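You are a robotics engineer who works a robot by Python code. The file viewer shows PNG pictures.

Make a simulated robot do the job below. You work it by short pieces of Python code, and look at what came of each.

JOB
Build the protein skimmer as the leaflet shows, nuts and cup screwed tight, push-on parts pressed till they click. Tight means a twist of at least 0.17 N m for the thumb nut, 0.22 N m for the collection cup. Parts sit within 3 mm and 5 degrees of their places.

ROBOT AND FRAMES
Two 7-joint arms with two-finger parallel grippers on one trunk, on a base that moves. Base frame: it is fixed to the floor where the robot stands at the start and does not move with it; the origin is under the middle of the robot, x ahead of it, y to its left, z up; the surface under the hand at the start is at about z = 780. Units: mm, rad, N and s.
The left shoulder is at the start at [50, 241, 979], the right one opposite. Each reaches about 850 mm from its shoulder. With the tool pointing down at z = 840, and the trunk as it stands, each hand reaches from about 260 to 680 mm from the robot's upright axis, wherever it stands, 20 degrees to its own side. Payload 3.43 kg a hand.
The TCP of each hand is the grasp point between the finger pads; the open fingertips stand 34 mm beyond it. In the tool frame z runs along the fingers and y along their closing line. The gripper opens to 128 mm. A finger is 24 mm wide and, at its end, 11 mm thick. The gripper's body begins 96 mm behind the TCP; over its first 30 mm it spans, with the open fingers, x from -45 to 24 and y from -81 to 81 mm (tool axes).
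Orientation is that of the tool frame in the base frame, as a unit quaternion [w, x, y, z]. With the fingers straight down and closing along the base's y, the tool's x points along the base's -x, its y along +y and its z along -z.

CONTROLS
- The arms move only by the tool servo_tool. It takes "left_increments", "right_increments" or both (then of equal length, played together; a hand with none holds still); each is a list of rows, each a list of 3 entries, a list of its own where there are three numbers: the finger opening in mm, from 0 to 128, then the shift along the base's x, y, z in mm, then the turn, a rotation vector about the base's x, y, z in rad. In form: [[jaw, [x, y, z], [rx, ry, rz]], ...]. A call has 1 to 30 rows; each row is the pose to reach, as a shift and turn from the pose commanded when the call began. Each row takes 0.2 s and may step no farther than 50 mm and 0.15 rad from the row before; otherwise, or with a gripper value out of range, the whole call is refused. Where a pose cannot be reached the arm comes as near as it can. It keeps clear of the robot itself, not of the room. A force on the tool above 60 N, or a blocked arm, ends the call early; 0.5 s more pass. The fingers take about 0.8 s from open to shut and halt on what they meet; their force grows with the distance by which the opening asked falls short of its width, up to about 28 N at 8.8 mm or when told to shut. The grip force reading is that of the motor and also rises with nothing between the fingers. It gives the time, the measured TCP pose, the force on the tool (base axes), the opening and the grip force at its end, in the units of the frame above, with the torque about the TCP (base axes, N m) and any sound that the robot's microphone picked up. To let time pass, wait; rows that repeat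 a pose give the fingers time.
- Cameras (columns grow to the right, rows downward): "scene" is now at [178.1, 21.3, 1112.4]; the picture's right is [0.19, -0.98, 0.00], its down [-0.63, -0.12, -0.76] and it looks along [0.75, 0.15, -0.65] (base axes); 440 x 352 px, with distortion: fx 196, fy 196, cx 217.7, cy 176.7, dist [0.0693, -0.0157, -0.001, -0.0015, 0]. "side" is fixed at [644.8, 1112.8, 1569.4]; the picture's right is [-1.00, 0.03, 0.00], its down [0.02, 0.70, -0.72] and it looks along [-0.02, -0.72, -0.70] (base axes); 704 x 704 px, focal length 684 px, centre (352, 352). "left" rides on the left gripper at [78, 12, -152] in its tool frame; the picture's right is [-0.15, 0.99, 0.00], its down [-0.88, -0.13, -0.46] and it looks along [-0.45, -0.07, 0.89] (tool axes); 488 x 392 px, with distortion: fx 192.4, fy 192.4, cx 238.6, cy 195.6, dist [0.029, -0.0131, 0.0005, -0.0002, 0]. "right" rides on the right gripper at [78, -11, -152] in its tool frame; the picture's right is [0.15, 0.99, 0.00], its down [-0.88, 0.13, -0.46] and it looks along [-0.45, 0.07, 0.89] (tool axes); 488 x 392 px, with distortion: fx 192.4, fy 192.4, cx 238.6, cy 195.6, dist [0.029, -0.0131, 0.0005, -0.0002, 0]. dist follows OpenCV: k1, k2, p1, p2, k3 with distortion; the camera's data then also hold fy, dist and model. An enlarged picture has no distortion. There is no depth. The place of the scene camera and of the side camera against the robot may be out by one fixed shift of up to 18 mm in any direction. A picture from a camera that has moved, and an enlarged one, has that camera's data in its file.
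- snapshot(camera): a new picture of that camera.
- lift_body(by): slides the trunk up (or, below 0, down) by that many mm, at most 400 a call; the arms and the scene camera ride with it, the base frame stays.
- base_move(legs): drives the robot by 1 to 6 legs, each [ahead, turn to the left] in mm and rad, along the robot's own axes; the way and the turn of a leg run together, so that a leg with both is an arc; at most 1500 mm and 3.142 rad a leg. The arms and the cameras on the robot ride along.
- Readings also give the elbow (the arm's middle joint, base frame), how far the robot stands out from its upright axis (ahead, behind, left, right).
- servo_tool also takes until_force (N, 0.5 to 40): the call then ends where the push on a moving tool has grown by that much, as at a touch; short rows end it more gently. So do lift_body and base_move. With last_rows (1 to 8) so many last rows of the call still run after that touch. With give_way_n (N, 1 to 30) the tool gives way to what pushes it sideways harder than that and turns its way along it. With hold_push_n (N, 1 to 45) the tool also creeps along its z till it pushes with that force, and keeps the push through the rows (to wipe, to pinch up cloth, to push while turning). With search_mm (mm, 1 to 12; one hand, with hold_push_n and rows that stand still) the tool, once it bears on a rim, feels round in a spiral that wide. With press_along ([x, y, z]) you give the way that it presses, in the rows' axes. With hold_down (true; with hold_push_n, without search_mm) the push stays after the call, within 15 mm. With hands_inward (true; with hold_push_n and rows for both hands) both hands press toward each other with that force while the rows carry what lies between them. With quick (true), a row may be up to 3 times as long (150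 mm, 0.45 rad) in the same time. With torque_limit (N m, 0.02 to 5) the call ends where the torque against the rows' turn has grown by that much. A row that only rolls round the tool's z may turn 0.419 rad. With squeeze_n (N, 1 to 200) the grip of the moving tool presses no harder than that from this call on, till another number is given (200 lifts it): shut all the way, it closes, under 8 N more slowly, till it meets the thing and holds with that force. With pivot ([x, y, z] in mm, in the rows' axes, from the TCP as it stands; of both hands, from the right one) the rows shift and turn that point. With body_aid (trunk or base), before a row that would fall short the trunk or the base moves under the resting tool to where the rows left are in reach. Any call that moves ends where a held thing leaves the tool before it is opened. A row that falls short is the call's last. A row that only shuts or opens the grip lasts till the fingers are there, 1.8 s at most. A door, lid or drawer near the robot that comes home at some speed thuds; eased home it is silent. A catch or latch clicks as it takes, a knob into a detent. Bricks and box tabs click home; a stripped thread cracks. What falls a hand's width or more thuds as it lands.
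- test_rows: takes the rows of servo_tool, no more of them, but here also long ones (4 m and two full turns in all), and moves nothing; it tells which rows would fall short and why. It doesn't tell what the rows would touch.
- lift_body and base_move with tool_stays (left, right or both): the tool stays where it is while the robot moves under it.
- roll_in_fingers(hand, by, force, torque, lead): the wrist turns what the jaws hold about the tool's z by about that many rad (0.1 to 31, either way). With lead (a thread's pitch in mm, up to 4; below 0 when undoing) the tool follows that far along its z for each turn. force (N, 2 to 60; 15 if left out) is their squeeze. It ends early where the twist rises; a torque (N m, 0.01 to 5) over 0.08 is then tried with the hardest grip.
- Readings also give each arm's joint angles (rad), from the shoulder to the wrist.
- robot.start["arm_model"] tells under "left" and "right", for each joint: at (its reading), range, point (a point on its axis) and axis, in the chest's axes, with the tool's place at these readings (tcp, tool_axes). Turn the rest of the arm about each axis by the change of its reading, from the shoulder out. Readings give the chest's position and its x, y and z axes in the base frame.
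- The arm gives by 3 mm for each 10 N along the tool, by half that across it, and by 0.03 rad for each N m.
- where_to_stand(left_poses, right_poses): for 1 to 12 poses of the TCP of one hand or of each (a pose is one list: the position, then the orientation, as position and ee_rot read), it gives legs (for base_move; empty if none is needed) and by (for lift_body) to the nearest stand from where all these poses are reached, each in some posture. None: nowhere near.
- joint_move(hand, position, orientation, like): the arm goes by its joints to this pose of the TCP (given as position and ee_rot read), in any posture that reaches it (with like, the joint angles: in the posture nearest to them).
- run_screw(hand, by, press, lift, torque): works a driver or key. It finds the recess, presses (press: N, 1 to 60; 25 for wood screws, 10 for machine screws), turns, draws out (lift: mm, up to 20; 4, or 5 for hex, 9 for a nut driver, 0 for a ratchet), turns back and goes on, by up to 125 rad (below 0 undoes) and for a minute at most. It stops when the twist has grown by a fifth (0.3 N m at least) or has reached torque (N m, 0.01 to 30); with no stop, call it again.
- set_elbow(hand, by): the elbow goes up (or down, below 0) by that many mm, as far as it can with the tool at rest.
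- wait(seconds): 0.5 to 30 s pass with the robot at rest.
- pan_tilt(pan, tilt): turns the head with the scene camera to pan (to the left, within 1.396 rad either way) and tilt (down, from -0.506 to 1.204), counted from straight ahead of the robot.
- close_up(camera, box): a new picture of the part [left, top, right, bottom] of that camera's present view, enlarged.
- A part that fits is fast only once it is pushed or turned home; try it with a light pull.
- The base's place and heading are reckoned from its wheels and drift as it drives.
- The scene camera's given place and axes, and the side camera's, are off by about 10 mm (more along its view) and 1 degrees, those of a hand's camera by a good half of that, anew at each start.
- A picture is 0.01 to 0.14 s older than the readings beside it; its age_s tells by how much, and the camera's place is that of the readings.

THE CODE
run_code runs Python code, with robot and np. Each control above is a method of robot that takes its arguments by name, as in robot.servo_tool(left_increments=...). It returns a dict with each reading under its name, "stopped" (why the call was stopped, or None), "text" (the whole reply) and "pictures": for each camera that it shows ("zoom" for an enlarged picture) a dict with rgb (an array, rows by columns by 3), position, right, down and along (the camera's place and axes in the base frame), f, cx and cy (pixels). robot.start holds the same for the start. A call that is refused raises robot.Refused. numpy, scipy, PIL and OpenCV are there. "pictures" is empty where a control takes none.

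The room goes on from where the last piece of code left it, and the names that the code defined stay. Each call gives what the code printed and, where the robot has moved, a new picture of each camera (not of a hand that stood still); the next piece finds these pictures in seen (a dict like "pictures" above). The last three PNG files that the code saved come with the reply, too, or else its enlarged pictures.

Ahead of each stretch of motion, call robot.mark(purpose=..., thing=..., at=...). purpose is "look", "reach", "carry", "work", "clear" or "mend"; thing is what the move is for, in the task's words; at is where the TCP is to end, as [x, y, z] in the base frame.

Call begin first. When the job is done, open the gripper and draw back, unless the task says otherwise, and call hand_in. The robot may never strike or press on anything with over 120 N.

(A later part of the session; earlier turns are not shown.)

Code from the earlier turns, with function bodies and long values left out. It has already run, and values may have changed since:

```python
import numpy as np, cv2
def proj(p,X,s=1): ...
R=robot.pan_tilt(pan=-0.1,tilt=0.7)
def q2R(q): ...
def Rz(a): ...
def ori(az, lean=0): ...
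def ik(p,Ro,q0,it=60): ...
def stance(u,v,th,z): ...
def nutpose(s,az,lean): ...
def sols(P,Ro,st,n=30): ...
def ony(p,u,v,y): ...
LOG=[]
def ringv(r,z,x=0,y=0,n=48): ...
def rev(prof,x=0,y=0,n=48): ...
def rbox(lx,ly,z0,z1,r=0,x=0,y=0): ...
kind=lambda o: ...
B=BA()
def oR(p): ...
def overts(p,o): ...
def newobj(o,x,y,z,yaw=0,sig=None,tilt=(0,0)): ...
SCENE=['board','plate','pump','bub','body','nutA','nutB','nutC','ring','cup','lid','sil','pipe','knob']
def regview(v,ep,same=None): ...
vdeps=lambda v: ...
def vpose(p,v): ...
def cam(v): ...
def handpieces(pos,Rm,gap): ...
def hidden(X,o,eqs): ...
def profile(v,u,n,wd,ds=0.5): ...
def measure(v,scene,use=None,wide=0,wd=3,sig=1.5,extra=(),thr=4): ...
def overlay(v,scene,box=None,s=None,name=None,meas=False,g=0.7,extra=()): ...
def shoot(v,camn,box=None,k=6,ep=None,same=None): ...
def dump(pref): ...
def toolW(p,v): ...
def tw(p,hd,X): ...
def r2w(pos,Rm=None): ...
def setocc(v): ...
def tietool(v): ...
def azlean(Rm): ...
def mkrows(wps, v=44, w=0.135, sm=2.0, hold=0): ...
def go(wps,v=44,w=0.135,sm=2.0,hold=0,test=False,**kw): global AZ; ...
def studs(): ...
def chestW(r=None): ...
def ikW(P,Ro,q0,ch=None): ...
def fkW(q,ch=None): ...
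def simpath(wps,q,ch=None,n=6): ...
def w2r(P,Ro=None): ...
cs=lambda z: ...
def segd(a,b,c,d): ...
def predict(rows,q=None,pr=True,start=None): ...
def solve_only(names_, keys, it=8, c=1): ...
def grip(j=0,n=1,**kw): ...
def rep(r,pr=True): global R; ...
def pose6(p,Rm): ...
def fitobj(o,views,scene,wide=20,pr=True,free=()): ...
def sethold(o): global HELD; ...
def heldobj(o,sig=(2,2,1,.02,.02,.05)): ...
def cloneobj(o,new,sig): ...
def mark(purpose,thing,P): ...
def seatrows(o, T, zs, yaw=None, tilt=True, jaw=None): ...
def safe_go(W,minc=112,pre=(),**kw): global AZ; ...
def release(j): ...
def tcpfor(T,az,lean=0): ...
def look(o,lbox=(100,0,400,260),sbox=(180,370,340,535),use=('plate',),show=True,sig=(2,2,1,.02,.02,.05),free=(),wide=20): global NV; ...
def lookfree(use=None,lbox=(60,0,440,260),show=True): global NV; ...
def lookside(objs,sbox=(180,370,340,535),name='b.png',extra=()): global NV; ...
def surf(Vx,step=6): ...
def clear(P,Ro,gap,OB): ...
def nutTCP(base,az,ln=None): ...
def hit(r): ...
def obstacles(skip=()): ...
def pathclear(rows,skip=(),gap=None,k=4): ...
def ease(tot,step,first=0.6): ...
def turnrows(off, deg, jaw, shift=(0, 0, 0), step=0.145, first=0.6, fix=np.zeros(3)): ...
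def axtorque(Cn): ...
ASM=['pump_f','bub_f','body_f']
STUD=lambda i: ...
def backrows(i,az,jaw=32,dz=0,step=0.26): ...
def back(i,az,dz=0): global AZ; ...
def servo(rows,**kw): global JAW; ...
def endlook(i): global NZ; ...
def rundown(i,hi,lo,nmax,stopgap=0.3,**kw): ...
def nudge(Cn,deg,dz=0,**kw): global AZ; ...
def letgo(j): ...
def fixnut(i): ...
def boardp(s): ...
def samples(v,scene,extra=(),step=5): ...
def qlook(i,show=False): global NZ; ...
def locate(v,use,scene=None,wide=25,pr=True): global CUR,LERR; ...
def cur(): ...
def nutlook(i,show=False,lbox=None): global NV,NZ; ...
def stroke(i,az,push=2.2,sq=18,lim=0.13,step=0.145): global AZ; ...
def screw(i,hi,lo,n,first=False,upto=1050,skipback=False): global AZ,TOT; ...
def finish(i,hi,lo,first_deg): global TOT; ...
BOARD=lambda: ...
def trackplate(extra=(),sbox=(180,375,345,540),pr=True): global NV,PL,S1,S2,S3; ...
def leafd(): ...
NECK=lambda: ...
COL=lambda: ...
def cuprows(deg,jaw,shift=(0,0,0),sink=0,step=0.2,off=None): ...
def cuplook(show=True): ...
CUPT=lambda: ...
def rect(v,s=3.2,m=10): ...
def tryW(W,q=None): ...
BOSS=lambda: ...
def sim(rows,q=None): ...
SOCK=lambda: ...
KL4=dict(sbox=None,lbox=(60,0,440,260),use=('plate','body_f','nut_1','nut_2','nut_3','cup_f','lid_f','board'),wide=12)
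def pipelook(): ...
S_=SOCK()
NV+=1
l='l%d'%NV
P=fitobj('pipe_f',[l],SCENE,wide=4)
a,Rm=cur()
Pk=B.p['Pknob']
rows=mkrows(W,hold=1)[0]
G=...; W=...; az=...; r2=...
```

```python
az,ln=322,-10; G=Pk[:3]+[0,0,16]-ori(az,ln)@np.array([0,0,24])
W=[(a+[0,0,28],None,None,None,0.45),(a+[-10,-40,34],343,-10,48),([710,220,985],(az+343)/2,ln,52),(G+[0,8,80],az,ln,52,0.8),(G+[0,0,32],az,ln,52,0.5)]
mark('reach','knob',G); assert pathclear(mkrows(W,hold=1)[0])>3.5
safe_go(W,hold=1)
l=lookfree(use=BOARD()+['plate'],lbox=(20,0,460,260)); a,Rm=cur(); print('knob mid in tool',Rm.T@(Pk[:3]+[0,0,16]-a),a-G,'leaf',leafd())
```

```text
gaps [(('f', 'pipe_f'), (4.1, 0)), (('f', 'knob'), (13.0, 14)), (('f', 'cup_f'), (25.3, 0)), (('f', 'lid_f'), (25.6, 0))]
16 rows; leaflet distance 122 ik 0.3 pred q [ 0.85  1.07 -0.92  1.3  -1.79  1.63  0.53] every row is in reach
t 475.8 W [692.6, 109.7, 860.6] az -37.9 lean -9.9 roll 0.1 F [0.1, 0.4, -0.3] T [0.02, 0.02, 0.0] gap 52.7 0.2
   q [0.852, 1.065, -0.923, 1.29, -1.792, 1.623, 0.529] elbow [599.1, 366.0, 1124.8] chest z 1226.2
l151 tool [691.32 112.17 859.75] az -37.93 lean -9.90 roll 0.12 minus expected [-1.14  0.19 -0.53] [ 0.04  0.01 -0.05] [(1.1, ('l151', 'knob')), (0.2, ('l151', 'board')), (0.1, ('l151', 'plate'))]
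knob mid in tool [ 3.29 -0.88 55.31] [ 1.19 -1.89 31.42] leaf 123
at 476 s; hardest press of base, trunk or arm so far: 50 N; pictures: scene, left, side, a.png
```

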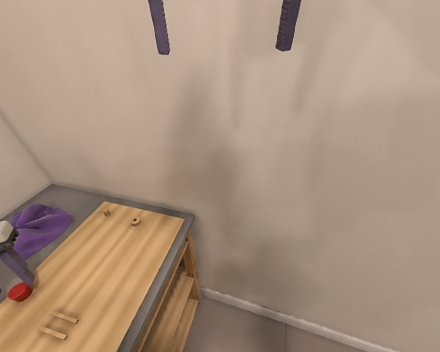

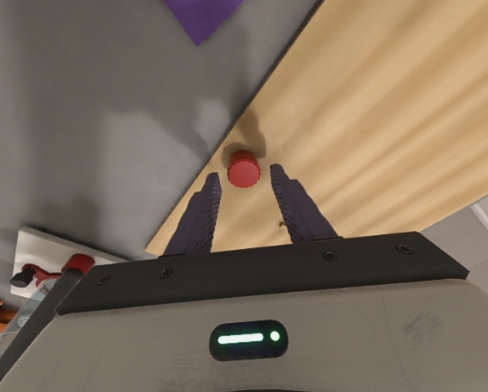

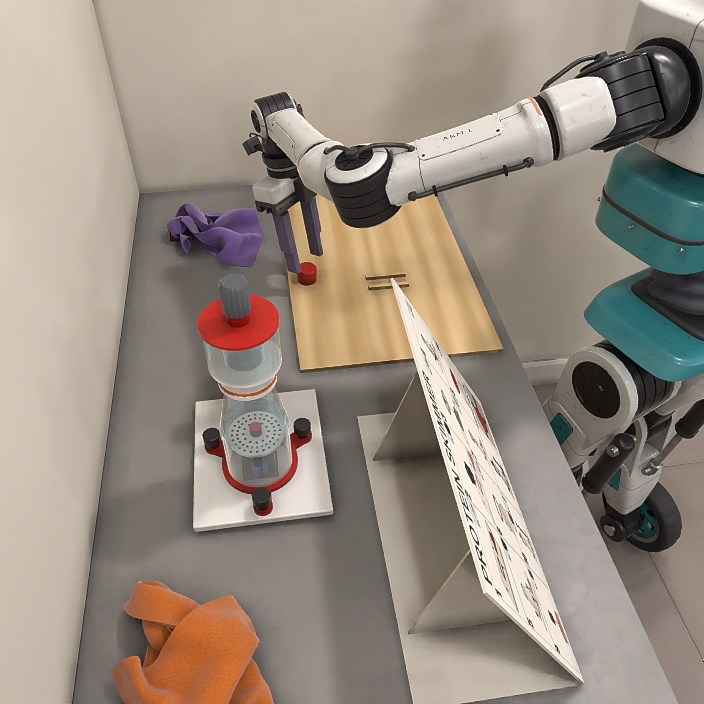

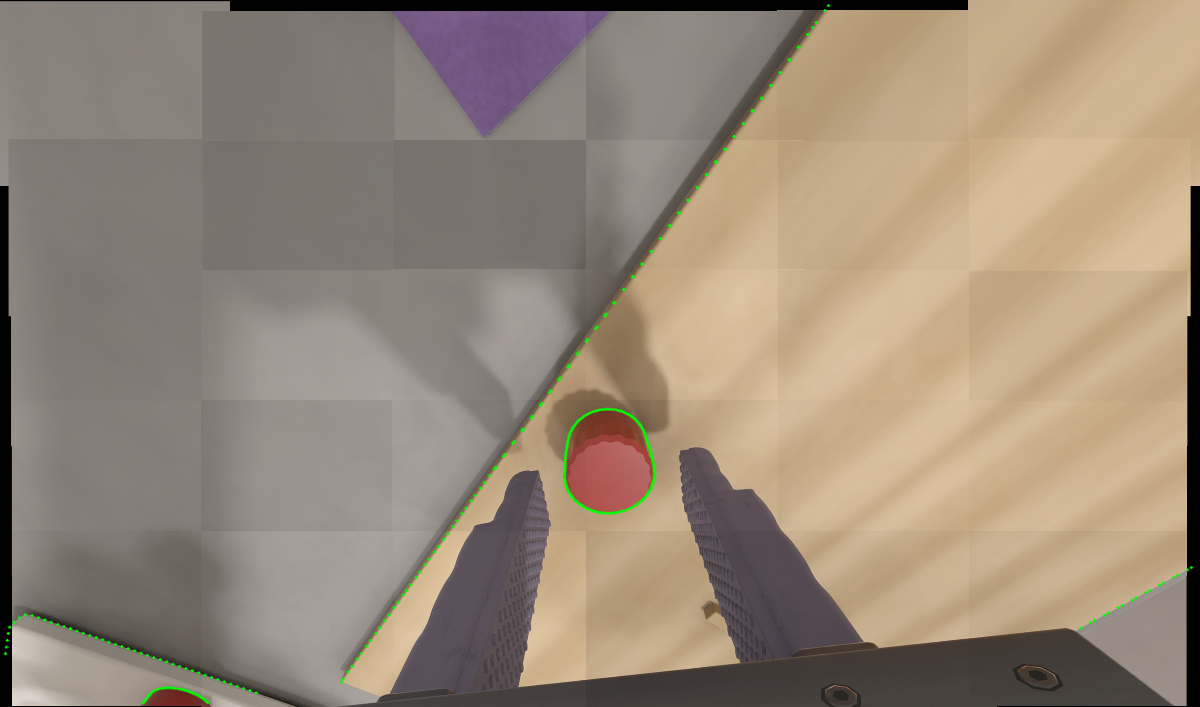

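```python
go([(G+[0.2,-0.3,20],az,ln,None),(G+[0.2,-0.3,0],az,ln,47)],v=14,hold=1)
l=lookfree(use=BOARD()+['plate'],lbox=(20,0,460,260),show=False); a,Rm=cur(); h=Rm.T@(Pk[:3]+[0,0,16]-a); print('knob mid in tool',h,'leaf',leafd())
assert abs(h[0])<3 and abs(h[1])<2.5
grip(0,2,squeeze_n=200)
SCENE.remove('knob'); cloneobj('knob','knob_h',[3,3,.1,.002,.002,1e-4])
NV+=1; l='l%d'%NV; shoot(l,'left',(20,0,460,260)); locate(l,BOARD()+['plate'],SCENE+['knob_h'])
fitobj('knob_h',[l],SCENE,wide=8); sethold('knob_h'); overlay(l,SCENE+['knob_h'],box='knob_h',name='a.png')
```

```text
t 477.1 W [689.2, 111.1, 830.4] az -37.8 lean -9.9 roll 0.1 F [0.3, 0.0, -0.5] T [-0.01, 0.01, -0.03] gap 47.5 0.1
   q [0.81, 1.038, -0.939, 1.251, -1.808, 1.56, 0.515] elbow [596.0, 363.7, 1115.4] chest z 1226.2
l152 tool [689.21 113.48 829.69] az -37.86 lean -9.86 roll 0.11 minus expected [-0.27  0.05 -0.28] [ 0.02 -0.03 -0.09] [(1.1, ('l152', 'knob')), (0.2, ('l152', 'board')), (0.1, ('l152', 'plate'))]
knob mid in tool [ 0.54 -1.08 25.27] leaf 117
t 478.3 W [689.1, 111.1, 830.4] az -37.8 lean -9.9 roll 0.1 F [-0.4, 0.4, 0.9] T [-0.03, -0.01, -0.02] gap 36.3 28.1
   q [0.81, 1.038, -0.939, 1.253, -1.808, 1.559, 0.515] elbow [596.0, 363.7, 1115.4] chest z 1226.2
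   >> left_mean force: [0.08, -0.13, -0.08]
l153 tool [689.29 112.63 830.1 ] az -37.87 lean -9.77 roll 0.07 minus expected [ 0.05 -0.45  0.07] [-0.01 -0.12 -0.1 ] [(0.3, ('l153', 'board')), (0.0, ('l153', 'plate'))]
knob_h [686.26 115.03 788.78] [-0.03 -0.06 -0.  ] sd [0.05 0.05 0.09] [(0.9, ('l153', 'knob_h'))]
in tool [ 3.21 -0.08 41.37] axis [-0.171, 0.001, -0.985]
at 478 s; hardest press of base, trunk or arm so far: 50 N; pictures: scene, left, side, a.png
```

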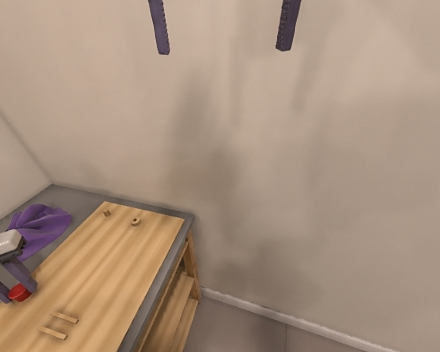

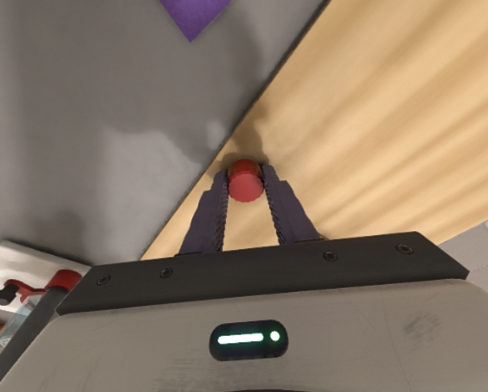

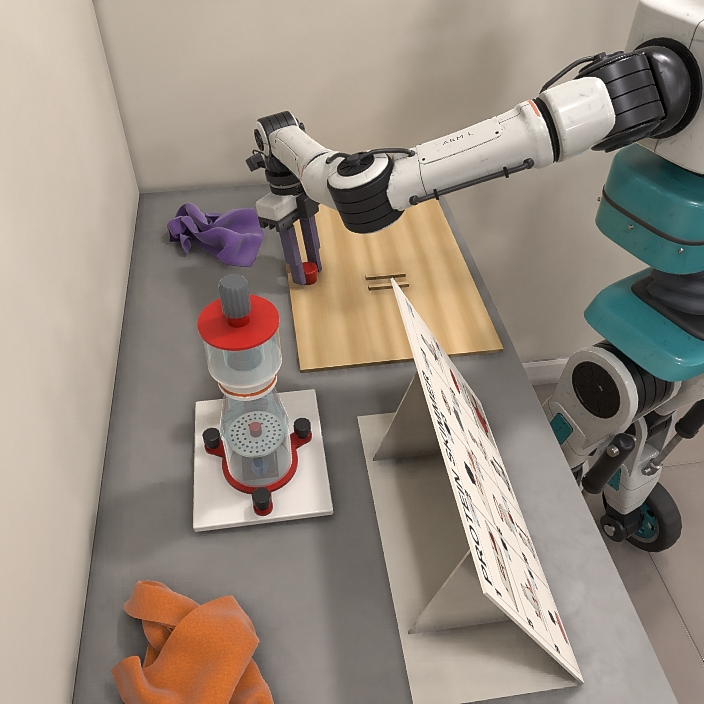

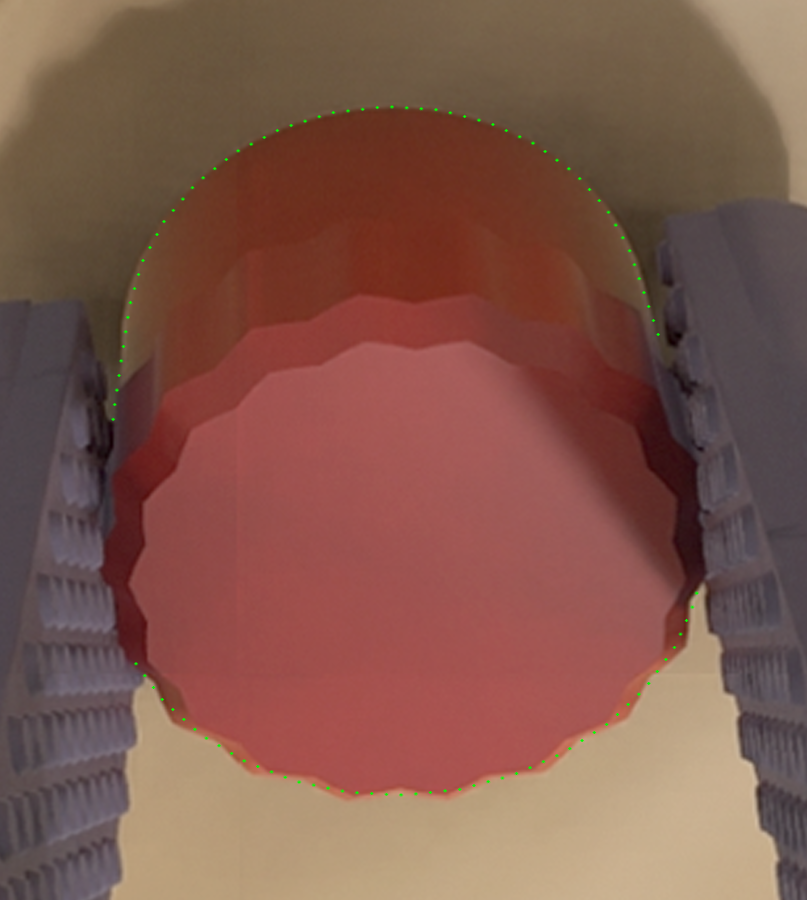

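```python
S_=SOCK(); newobj('pipe_f',S_[0],S_[1],795.4,0,[.2,.2,1,.001,.001,1e-4])
PT=lambda:B.p['Ppipe_f'][:3]+[0,0,190.19]
a,Rm=cur(); az,ln=330,-9.8; T=tcpfor(PT()+[0,0,7],az,ln)
W=[(a+[0,0,32],None,None,None,0.4),(a+[10,50,150],323,ln,None),([735,320,1055],328,ln,None),(T+[-4,-20,18],az,ln,None,0.8),(T+[0,0,9],az,ln,None,0.4),(T,az,ln,None,0.2)]
rows=mkrows(W,hold=1)[0]; print(*sim(rows)); assert pathclear(rows[2:],k=5)>8
mark('carry','knob',tcpfor(PT()-[0,0,15.5],az,ln))
safe_go(W,hold=1)
KL5=dict(sbox=[185,230,302,347],lbox=(20,0,460,260),use=('plate','body_f','nut_1','nut_2','nut_3','cup_f','lid_f','board','pipe_f'),wide=6)
vs=look('knob_h',sig=(1,1,.3,.003,.003,1e-4),**KL5); print(B.p['Pknob_h'][:3]-PT())
```

```text
Traceback (most recent call last):
  File "code151", line 5, in <module>
    rows=mkrows(W,hold=1)[0]; print(*sim(rows)); assert pathclear(rows[2:],k=5)>8
                                     ~~~^^^^^^
  File "code138", line 2, in sim
    q=np.array(R['left_joint angles']) if q is None else q; p0,R0=fkW(q)[:2]; Rg=Rz(B.p[EP][3]); last=np.zeros(6); Q=[];worst=1e9;em=0
                                                                  ~~~^^^
  File "code33", line 7, in fkW
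    cp,cR=ch or chestW(); p,Ro,pts,_=fk(q,True); return cR@p+cp,cR@Ro,pts@cR.T+cp
                                     ~~^^^^^^^^
  File "code21", line 10, in fk
    pts.append(Rm@PT[i]+t);axs.append(Rm@AX[i])
                  ~~^^^
TypeError: 'function' object is not subscriptable
at 478 s; hardest press of base, trunk or arm so far: 50 N; pictures: none, as the robot has not moved
```

```python
PTOP=PT; PT=np.array(robot.start['arm_model']['left']['point'],float)
p,_=r2w(R['left_position'],q2R(R['left_ee_rot'])); pe=(p+fkW(R['left_joint angles'])[0])/2+[0,2,-0.6]; print(pe); assert np.allclose(pe,[689.24,113.08,830.03],atol=0.1)
rows=mkrows(W,hold=1)[0]; print(*sim(rows)); assert pathclear(rows[2:],k=5)>8
mark('carry','knob',tcpfor(PTOP()-[0,0,15.5],az,ln))
safe_go(W,hold=1)
KL5=dict(sbox=[185,230,302,347],lbox=(20,0,460,260),use=('plate','body_f','nut_1','nut_2','nut_3','cup_f','lid_f','board','pipe_f'),wide=6)
vs=look('knob_h',sig=(1,1,.3,.003,.003,1e-4),**KL5); print(B.p['Pknob_h'][:3]-PTOP())
```

```text
[689.24 113.08 830.03]
n 17 j1min 0.81 j6max 1.84 j7max 0.56 j4min 1.26 leaf 118 err 0.3 [ 0.9   1.92 -1.07  1.36 -1.32  1.65  0.02]
gaps [(('f', 'pipe_f'), (12.8, 13)), (('palm', 'sil_f'), (49.0, 12))]
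17 rows; leaflet distance 118 ik 0.3 pred q [ 0.9   1.92 -1.07  1.36 -1.32  1.65  0.02] every row is in reach
t 481.8 W [760.2, 427.4, 1034.5] az -30.2 lean -10.0 roll -0.1 F [-1.0, 0.2, -0.1] T [0.0, 0.03, -0.02] gap 36.3 28.1
   q [0.897, 1.93, -1.079, 1.37, -1.323, 1.644, 0.019] elbow [527.1, 553.8, 1291.4] chest z 1225.3
l154 tool [ 759.4   429.86 1033.03] az -30.26 lean -9.85 roll -0.18 minus expected [-0.81  0.51 -0.42] [-0.03 -0.15 -0.03] [(1.1, ('l154', 'nut_3')), (1.0, ('l154', 'lid_f')), (0.8, ('l154', 'pipe_f')), (0.8, ('l154', 'nut_1'))]
knob_h [756.29 431.88 992.09] [ 0.23 -0.32  7.61] sd [0.07 0.05 0.11] [(1.4, ('s154', 'knob_h')), (0.8, ('l154', 'knob_h'))]
in tool [ 3.36 -0.05 40.97] axis [-0.174, 0.003, -0.985]
[-2.05  3.11  6.5 ]
at 482 s; hardest press of base, trunk or arm so far: 50 N; pictures: scene, left, side, a.png, b.png
```

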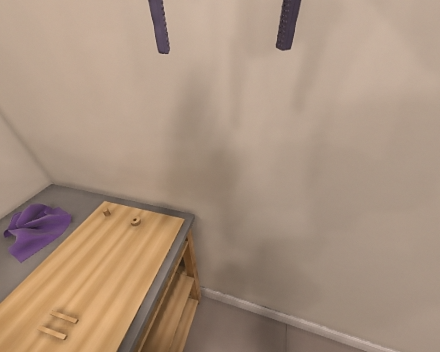

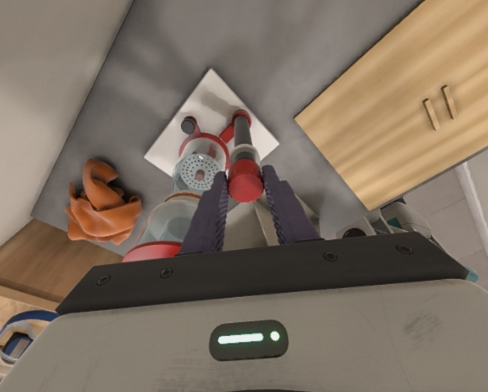

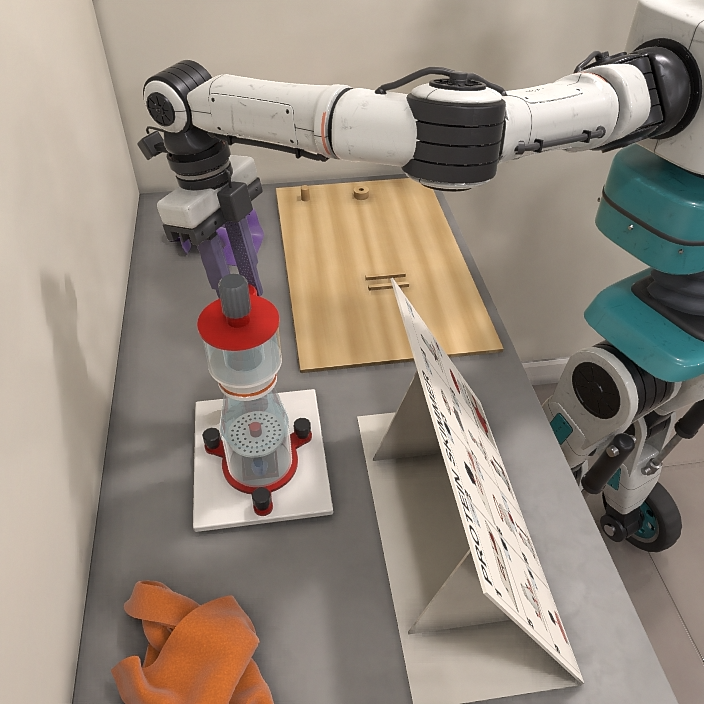

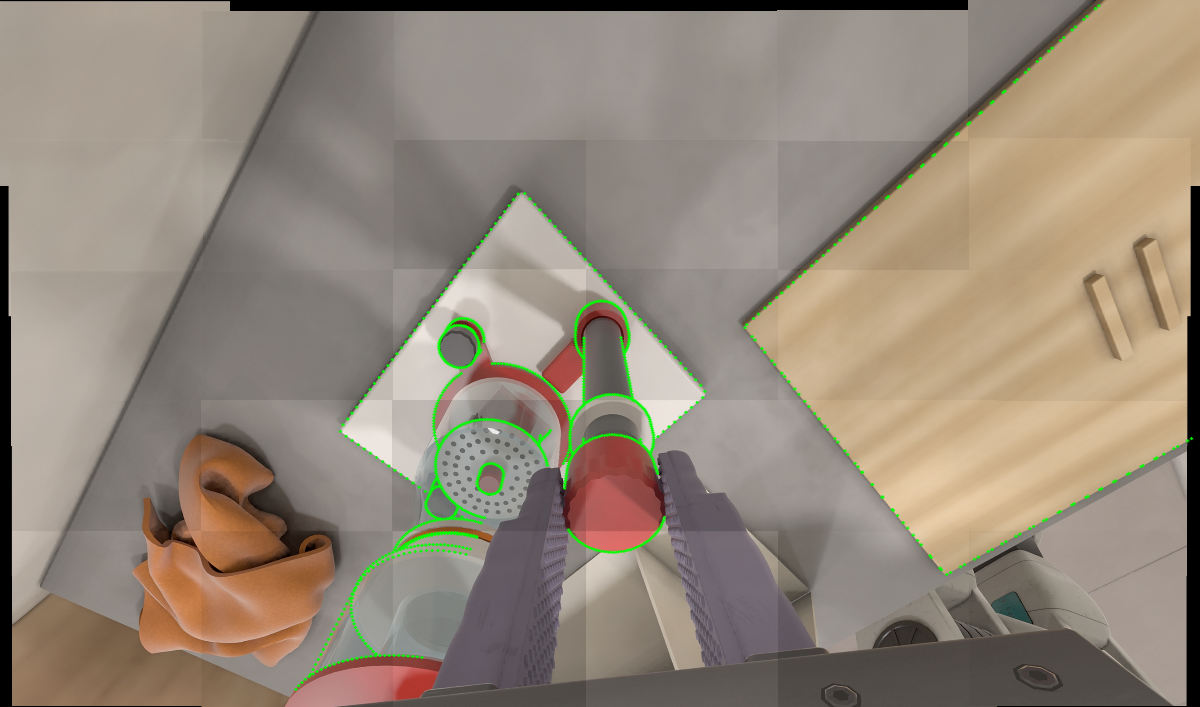

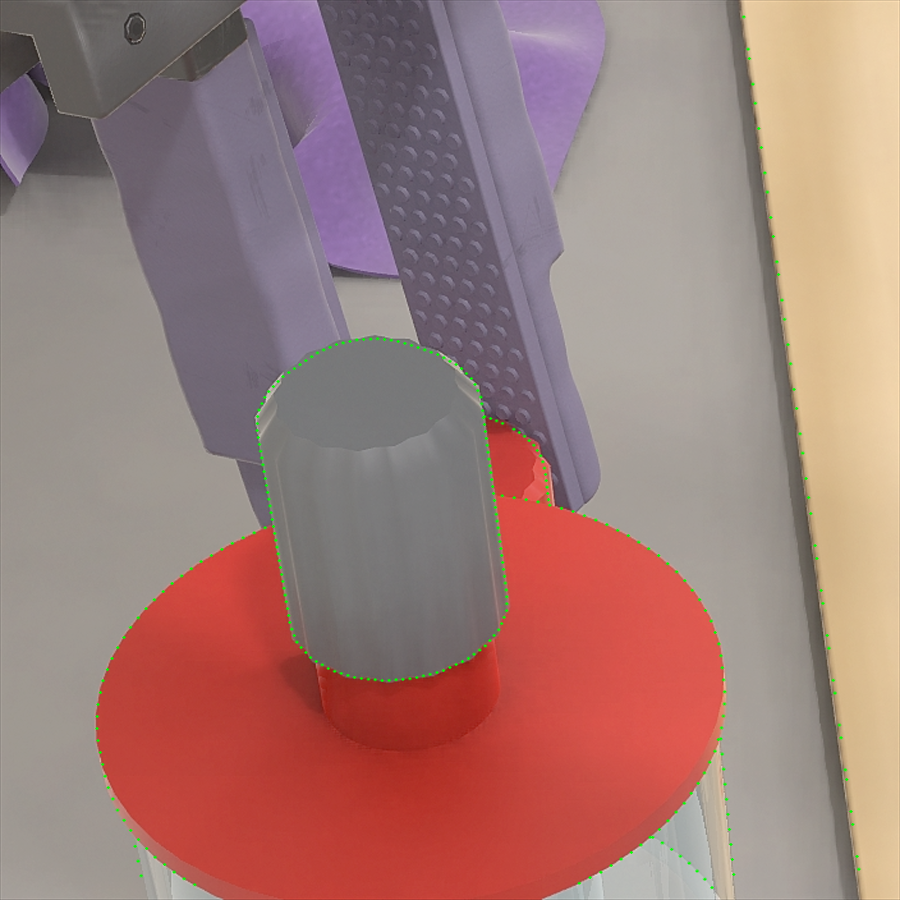

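```python
C_=PTOP()
r=servo(seatrows('knob_h',C_[:2]+[-0.25,0.4],[C_[2]+d for d in (4,2,0,-2,-4.5,-7)],tilt=False),until_force=5)
vs=look('knob_h',sig=(1,1,.3,.003,.003,1e-4),show=False,**dict(KL5,sbox=None)); d_=B.p['Pknob_h'][:3]-PTOP(); print(d_)
if not r['stopped'] and d_[2]<-4:
    mark('work','knob',tcpfor(PTOP()-[0,0,15.5],az,ln))
    F=np.array(R['left_ft_force'])
    servo(seatrows('knob_h',B.p['Pknob_h'][:2]-0.5*d_[:2]+0.2*F[:2],[C_[2]+d for d in (-10,-13,-15.5,-17.5,-19.5,-19.5)],tilt=False),until_force=16)
vs=look('knob_h',sig=(1,1,.5,.003,.003,1e-4),**dict(KL5,sbox=None)); print(B.p['Pknob_h'][:3]-PTOP()+[0,0,15.57])
overlay(vs[0],SCENE+['knob_h'],box=('knob_h','pipe_f'),name='b.png')
```

```text
t 483.5 W [763.2, 424.8, 1019.9] az -30.3 lean -10.0 roll -0.1 F [-0.5, -0.1, -0.9] T [0.0, 0.02, 0.03] gap 36.3 27.9
   q [0.888, 1.911, -1.1, 1.36, -1.323, 1.613, 0.021] elbow [528.5, 552.9, 1286.0] chest z 1225.3
   >> heard: pop
l155 tool [ 762.33  426.51 1020.53] az -30.27 lean -9.75 roll -0.15 minus expected [-0.83  0.01  0.7 ] [-0.09 -0.23  0.06] [(1.2, ('l155', 'pipe_f')), (0.9, ('l155', 'cup_f')), (0.8, ('l155', 'nut_1')), (0.8, ('l155', 'nut_3'))]
knob_h [759.35 428.49 979.71] [ 0.11 -0.44  7.6 ] sd [0.08 0.06 0.15] [(0.8, ('l155', 'knob_h'))]
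in tool [ 3.39 -0.1  40.83] axis [-0.175, 0.003, -0.985]
[ 1.01 -0.28 -5.88]
t 484.9 W [761.8, 424.0, 1011.4] az -30.1 lean -9.8 roll -0.2 F [-0.9, -0.7, 8.0] T [0.0, 0.03, -0.02] gap 36.3 27.8
   q [0.885, 1.909, -1.127, 1.363, -1.316, 1.58, 0.019] elbow [532.4, 553.6, 1285.3] chest z 1225.4
   >> heard: snap
l156 tool [ 761.85  426.78 1011.13] az -30.21 lean -9.64 roll -0.17 minus expected [ 0.02  1.26 -0.11] [-0.09 -0.1  -0.12] [(0.8, ('l156', 'pipe_f')), (0.8, ('l156', 'nut_1')), (0.8, ('l156', 'cup_f')), (0.7, ('l156', 'nut_3'))]
knob_h [759.23 428.34 970.9 ] [-0.01 -0.57  7.66] sd [0.09 0.07 0.17] [(0.9, ('l156', 'knob_h'))]
in tool [ 3.73  0.08 40.17] axis [-0.176, 0.002, -0.984]
[ 0.89 -0.44  0.88]
at 485 s; hardest press of base, trunk or arm so far: 50 N; pictures: scene, left, side, a.png, b.png
```

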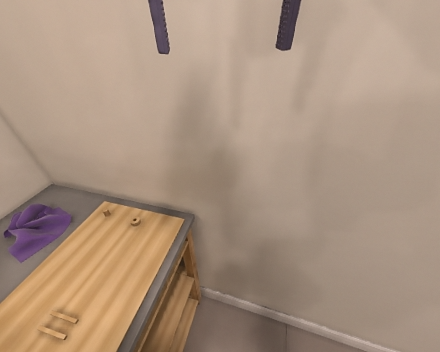

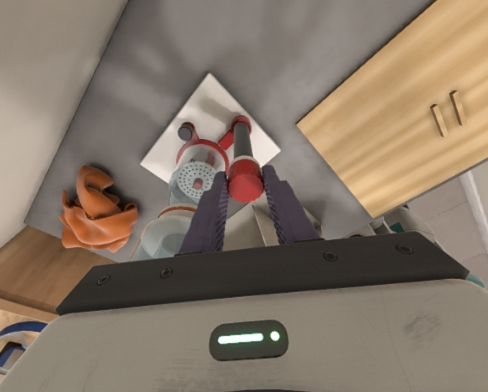

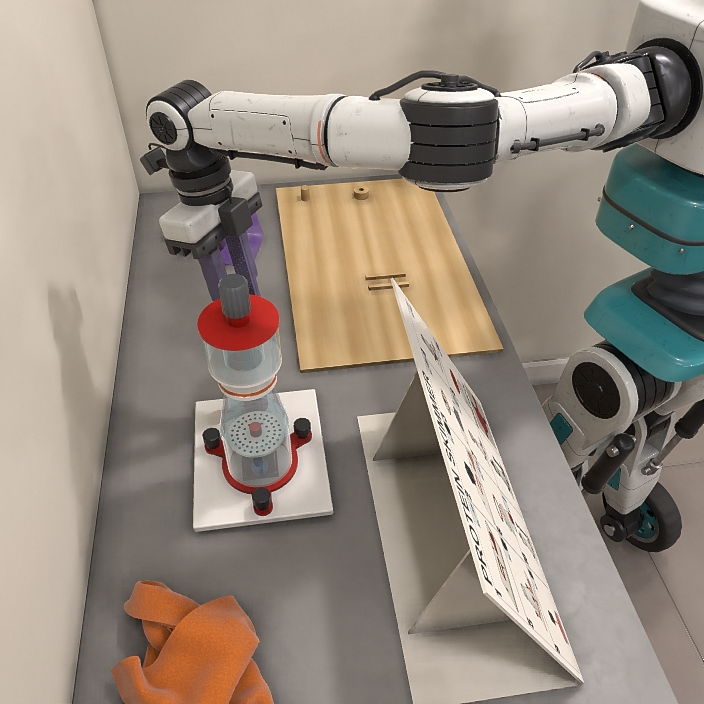

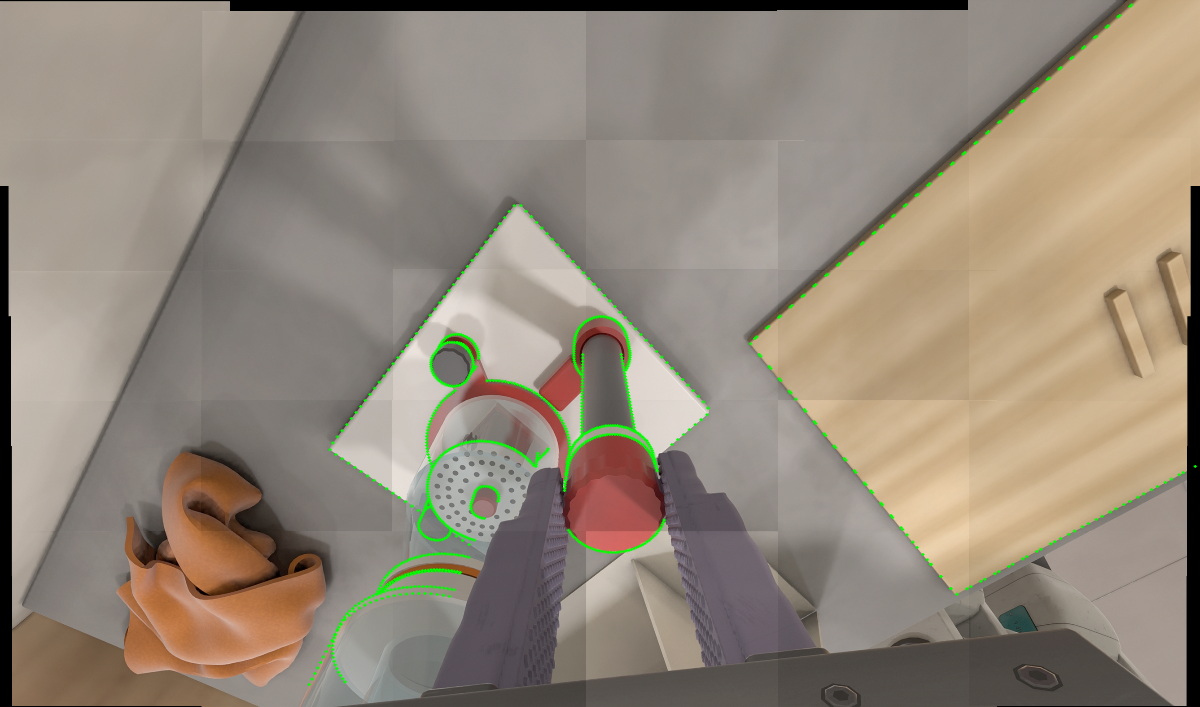

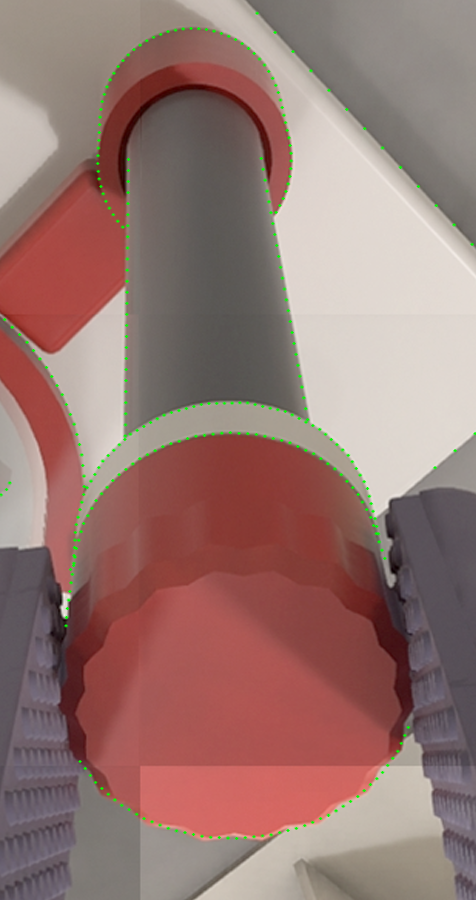

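```python
for r in LOG[-2:]:
    print([l for l in r['text'].split('\n') if not l.startswith(('right_','chest','left_joint'))]); print({k:v for k,v in r.items() if 'heard' in k or 'sound' in k})
s=trackplate(['knob_h'],sbox=(180,262,345,540)); overlay(s,SCENE+['knob_h'],name='a.png')
for v in ('l154','l155','l156'):
    newobj('pipe_t',S_[0],S_[1],795.4,0,[.2,.2,1,.02,.02,1e-4]); P=fitobj('pipe_t',[v],[o for o in SCENE if o!='pipe_f'],wide=0); print(v,'top',P[:3]+oR(P)[:,2]*190.2-PTOP())
```

```text
['t: 483.5', 'left_position: [763.7, 439.3, 1019.3]', 'left_ee_rot: [-0.023, 0.964, -0.252, -0.084]', 'left_ft_force: [-0.5, -0.1, -0.9]', 'left_wrist_torque: [0.0, 0.02, 0.03]', 'left_finger_gap: 36.3', 'left_finger_force: 27.9', 'left_elbow: [528.5, 552.9, 1286.0]', "left joints allow a turn about the tool's z of: [2.967, -2.967]", 'trunk travel left (down, up): [-397.0, 5.0]', 'robot x, y, heading: [70.9, 274.1, -1.047]', 'stands out: [485.0, 280.0, 763.0, 313.0]', 'head pan, tilt: [-0.098, 0.7]', 'heard: pop', 'hardest press of base, trunk or arm so far: 50 N', 'stops so far: 3']
{'heard': 'pop'}
['t: 484.9', 'left_position: [762.3, 438.5, 1010.8]', 'left_ee_rot: [-0.023, 0.965, -0.25, -0.082]', 'left_ft_force: [-0.9, -0.7, 8.0]', 'left_wrist_torque: [0.0, 0.03, -0.02]', 'left_finger_gap: 36.3', 'left_finger_force: 27.8', 'left_elbow: [532.4, 553.6, 1285.3]', "left joints allow a turn about the tool's z of: [2.967, -2.967]", 'trunk travel left (down, up): [-397.0, 5.0]', 'robot x, y, heading: [70.9, 274.1, -1.047]', 'stands out: [485.0, 280.0, 763.0, 314.0]', 'head pan, tilt: [-0.098, 0.7]', 'heard: snap', 'hardest press of base, trunk or arm so far: 50 N', 'stops so far: 3']
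{'heard': 'snap'}
plate [745.56 536.17] 96.79 moved [ 0. -0.] 0.00
pipe_t [758.55 428.67 795.47] [-0.01 -0.01  0.  ] sd [0.17 0.13 0.41] [(0.7, ('l154', 'pipe_t'))]
l154 top [ 0.17 -0.09  0.08]
pipe_t [758.5  428.63 796.03] [0.04 0.17 0.  ] sd [0.17 0.13 0.42] [(0.7, ('l155', 'pipe_t'))]
l155 top [ 0.72 -0.28  0.64]
pipe_t [758.53 428.65 796.19] [0.05 0.08 0.  ] sd [0.17 0.13 0.43] [(0.8, ('l156', 'pipe_t'))]
l156 top [ 0.44 -0.28  0.8 ]
at 485 s; hardest press of base, trunk or arm so far: 50 N; pictures: a.png
```

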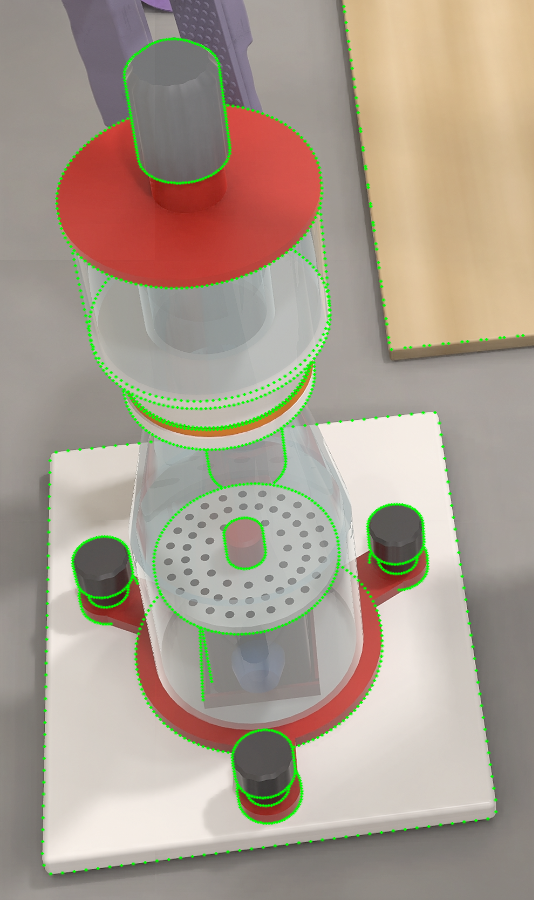

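```python
mark('work','knob',cur()[0])
servo([[0,[-0.1,-0.1,-2],[0,0,0]],[0,[-0.1,-0.1,-4],[0,0,0]],[0,[-0.1,-0.1,-4],[0,0,0]],[0,[-0.1,-0.1,-4],[0,0,0]]])
vs=look('knob_h',sig=(1,1,.5,.003,.003,1e-4),show=False,**dict(KL5,sbox=None)); print(B.p['Pknob_h'][:3]-PTOP()+[0,0,15.57])
overlay(vs[0],SCENE+['knob_h'],box=('knob_h','pipe_f'),name='b.png')
```

```text
t 485.8 W [761.5, 423.9, 1010.7] az -30.1 lean -9.7 roll -0.1 F [-0.3, 0.7, 16.3] T [-0.02, 0.15, -0.04] gap 36.3 27.7
   q [0.883, 1.908, -1.133, 1.36, -1.312, 1.576, 0.017] elbow [533.2, 550.0, 1285.7] chest z 1225.9
   >> left_mean force: [0.0, 0.95, 16.46]
   >> heard: snap
l158 tool [ 761.47  426.81 1010.11] az -30.18 lean -9.57 roll -0.06 minus expected [-0.48  0.17 -0.28] [-0.1  -0.14 -0.1 ] [(0.8, ('l158', 'nut_1')), (0.8, ('l158', 'cup_f')), (0.8, ('l158', 'pipe_f')), (0.8, ('l158', 'nut_3'))]
knob_h [758.74 428.52 969.71] [-0.14 -0.59  7.69] sd [0.09 0.07 0.17] [(0.9, ('l158', 'knob_h'))]
in tool [ 3.55 -0.07 40.38] axis [-0.176, 0.002, -0.984]
[ 0.4  -0.26 -0.31]
at 486 s; hardest press of base, trunk or arm so far: 50 N; pictures: scene, side, b.png
```

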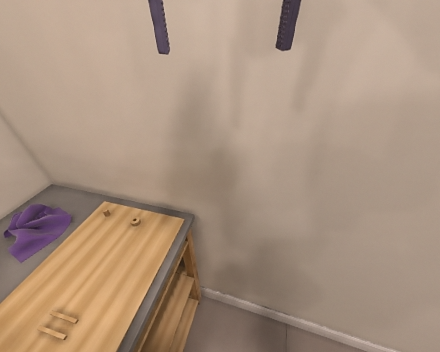

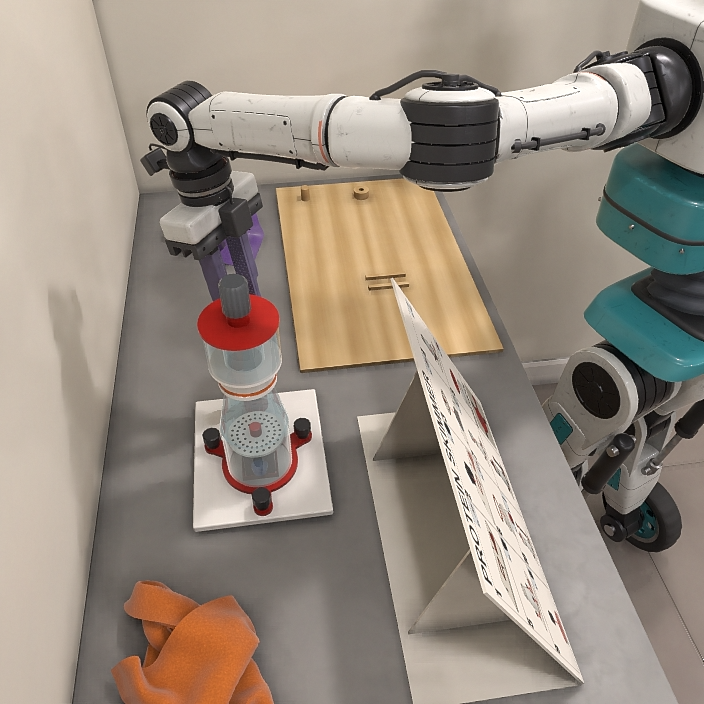

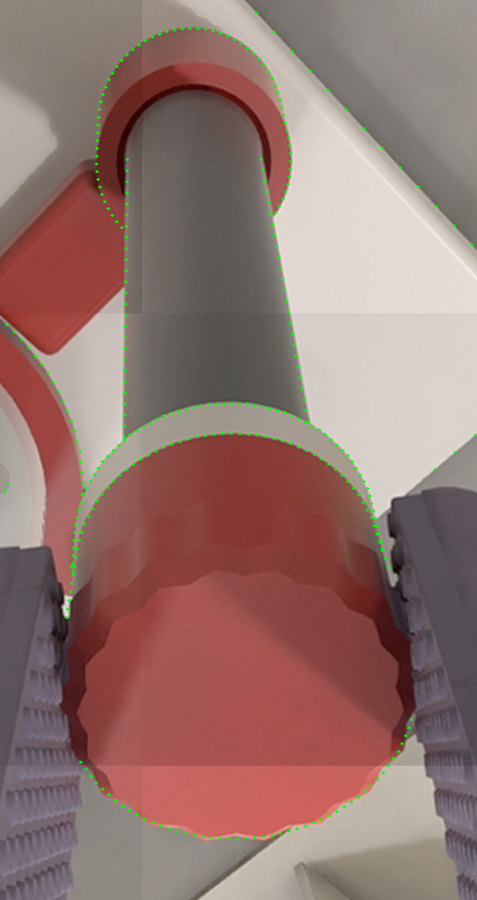

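```python
servo([[0,[0,0.1,3],[0,0,0]]]+[[0,[0,0.1,6.3],[0,0,0]]]*3)
F=np.array(R['left_mean force']); print(F)
if F[2]>-2 and 'heard' not in R['text']:
    d=[round(0.12*F[0],2),round(0.12*F[1],2),round(float((F[2]+2.8)/2.4),2)]; print(d)
    servo([[0,d,[0,0,0]]]*4)
vs=look('knob_h',sig=(1,1,.5,.003,.003,1e-4),show=False,**dict(KL5,sbox=None)); print(B.p['Pknob_h'][:3]-PTOP()+[0,0,15.57])
overlay(vs[0],SCENE+['knob_h'],box=('knob_h','pipe_f'),name='b.png')
```

```text
t 486.7 W [761.6, 423.9, 1010.7] az -30.2 lean -9.7 roll -0.1 F [-0.1, 0.6, 2.9] T [-0.1, 0.02, -0.02] gap 36.3 28.5
   q [0.883, 1.911, -1.129, 1.367, -1.312, 1.576, 0.019] elbow [533.1, 551.6, 1286.2] chest z 1224.6
   >> left_mean force: [0.08, 0.32, 2.14]
[0.08 0.32 2.14]
[np.float64(0.01), np.float64(0.04), 2.06]
t 487.6 W [761.7, 424.0, 1012.5] az -30.2 lean -9.9 roll -0.0 F [0.2, -0.5, 0.0] T [-0.09, 0.04, 0.0] gap 36.3 27.7
   q [0.881, 1.911, -1.124, 1.367, -1.312, 1.581, 0.019] elbow [532.4, 553.9, 1285.7] chest z 1224.8
   >> left_mean force: [-0.25, -0.33, 0.1]
   >> heard: pop
l159 tool [ 761.65  426.45 1011.36] az -30.24 lean -9.74 roll 0.04 minus expected [-0.45  0.63 -0.  ] [-0.13 -0.05 -0.02] [(1.0, ('l159', 'pipe_f')), (0.8, ('l159', 'nut_3')), (0.8, ('l159', 'nut_1')), (0.7, ('l159', 'cup_f'))]
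knob_h [758.69 428.22 970.71] [-0.15 -0.42  7.63] sd [0.09 0.07 0.17] [(0.8, ('l159', 'knob_h'))]
in tool [ 3.48 -0.07 40.64] axis [-0.177, 0.002, -0.984]
[ 0.35 -0.56  0.69]
at 488 s; hardest press of base, trunk or arm so far: 50 N; pictures: scene, side, b.png
```

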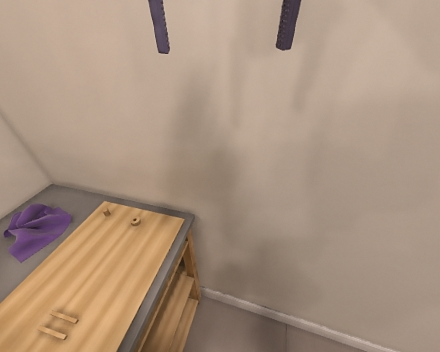

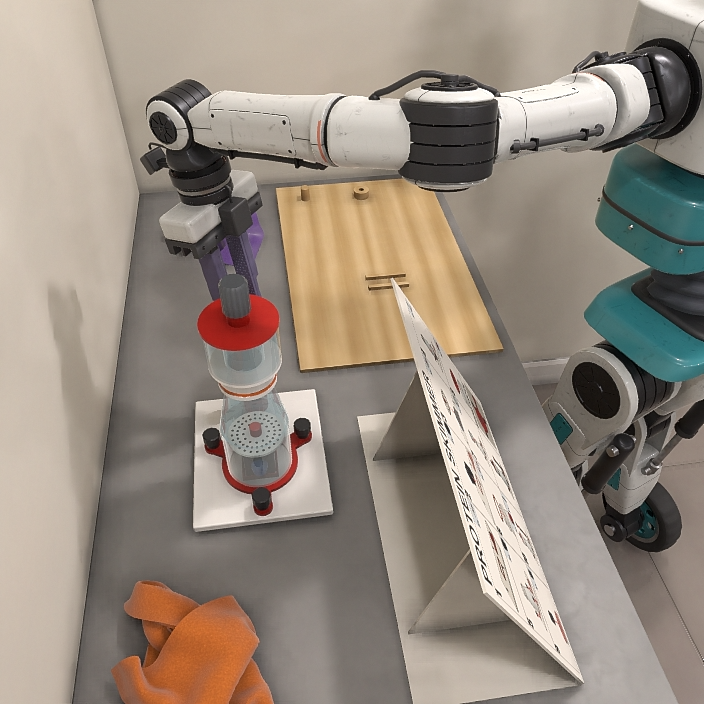

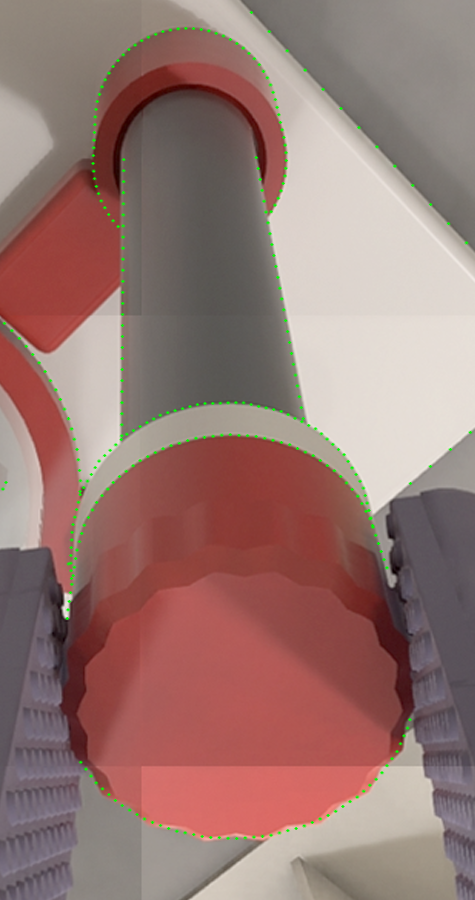

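```python
mark('mend','standpipe',cur()[0]+[0,0,27])
servo([[0,[0,0,z],[0,0,0]] for z in (3,8,14,20,25,27,27)])
vs=look('knob_h',sig=(1,1,.3,.003,.003,1e-4),show=False,**dict(KL5,sbox=None,use=KL4['use'])); l=vs[0]; Pk_=B.p['Pknob_h'].copy(); print('knob',Pk_[:3]-PTOP()+[0,0,15.57])
def fitpipe(l):
    Pk_=B.p['Pknob_h']; newobj('pipe_t',Pk_[0],Pk_[1],Pk_[2]-174.62,0,[2,2,.3,.01,.01,1e-4]); sc_=[o for o in SCENE if o!='pipe_f']+['knob_h']
    P=fitobj('pipe_t',[l],sc_,wide=4); print('foot from mouth',P[:3]-SOCK(),'collar top',P[:3]+oR(P)[:,2]*174.62)
    overlay(l,sc_+['pipe_t'],box=('knob_h','pipe_f'),name='a.png')
    u=proj(cam(l),SOCK())[0]; overlay(l,sc_+['pipe_t'],box=[u[0]-110,u[1]-90,u[0]+110,u[1]+110],s=4,name='b.png')
fitpipe(l)
```

```text
t 489.2 W [760.9, 426.3, 1038.7] az -30.1 lean -10.1 roll -0.4 F [0.1, -0.4, -0.1] T [0.0, 0.0, -0.01] gap 36.3 27.8
   q [0.913, 1.913, -1.061, 1.358, -1.344, 1.677, 0.026] elbow [531.4, 553.8, 1285.9] chest z 1224.4
l160 tool [ 761.2   426.09 1037.96] az -30.25 lean -10.13 roll -0.29 minus expected [-0.65 -0.99  0.59] [-0.02  0.1  -0.12] [(1.1, ('l160', 'nut_3')), (0.9, ('l160', 'lid_f')), (0.9, ('l160', 'nut_1')), (0.6, ('l160', 'body_f'))]
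knob_h [758.16 428.18 997.34] [ 0.3  -0.3   7.61] sd [0.08 0.06 0.15] [(0.8, ('l160', 'knob_h'))]
in tool [ 3.52 -0.07 40.63] axis [-0.178, 0.002, -0.984]
knob [-0.18 -0.59 27.32]
pipe_t [758.24 430.22 822.91] [ 0.59 -0.13  0.  ] sd [0.12 0.1  0.27] [(0.6, ('l160', 'pipe_t'))]
foot from mouth [-0.1   1.44  3.69] collar top [757.85 428.41 997.52]
at 489 s; hardest press of base, trunk or arm so far: 50 N; pictures: scene, left, side, a.png, b.png
```

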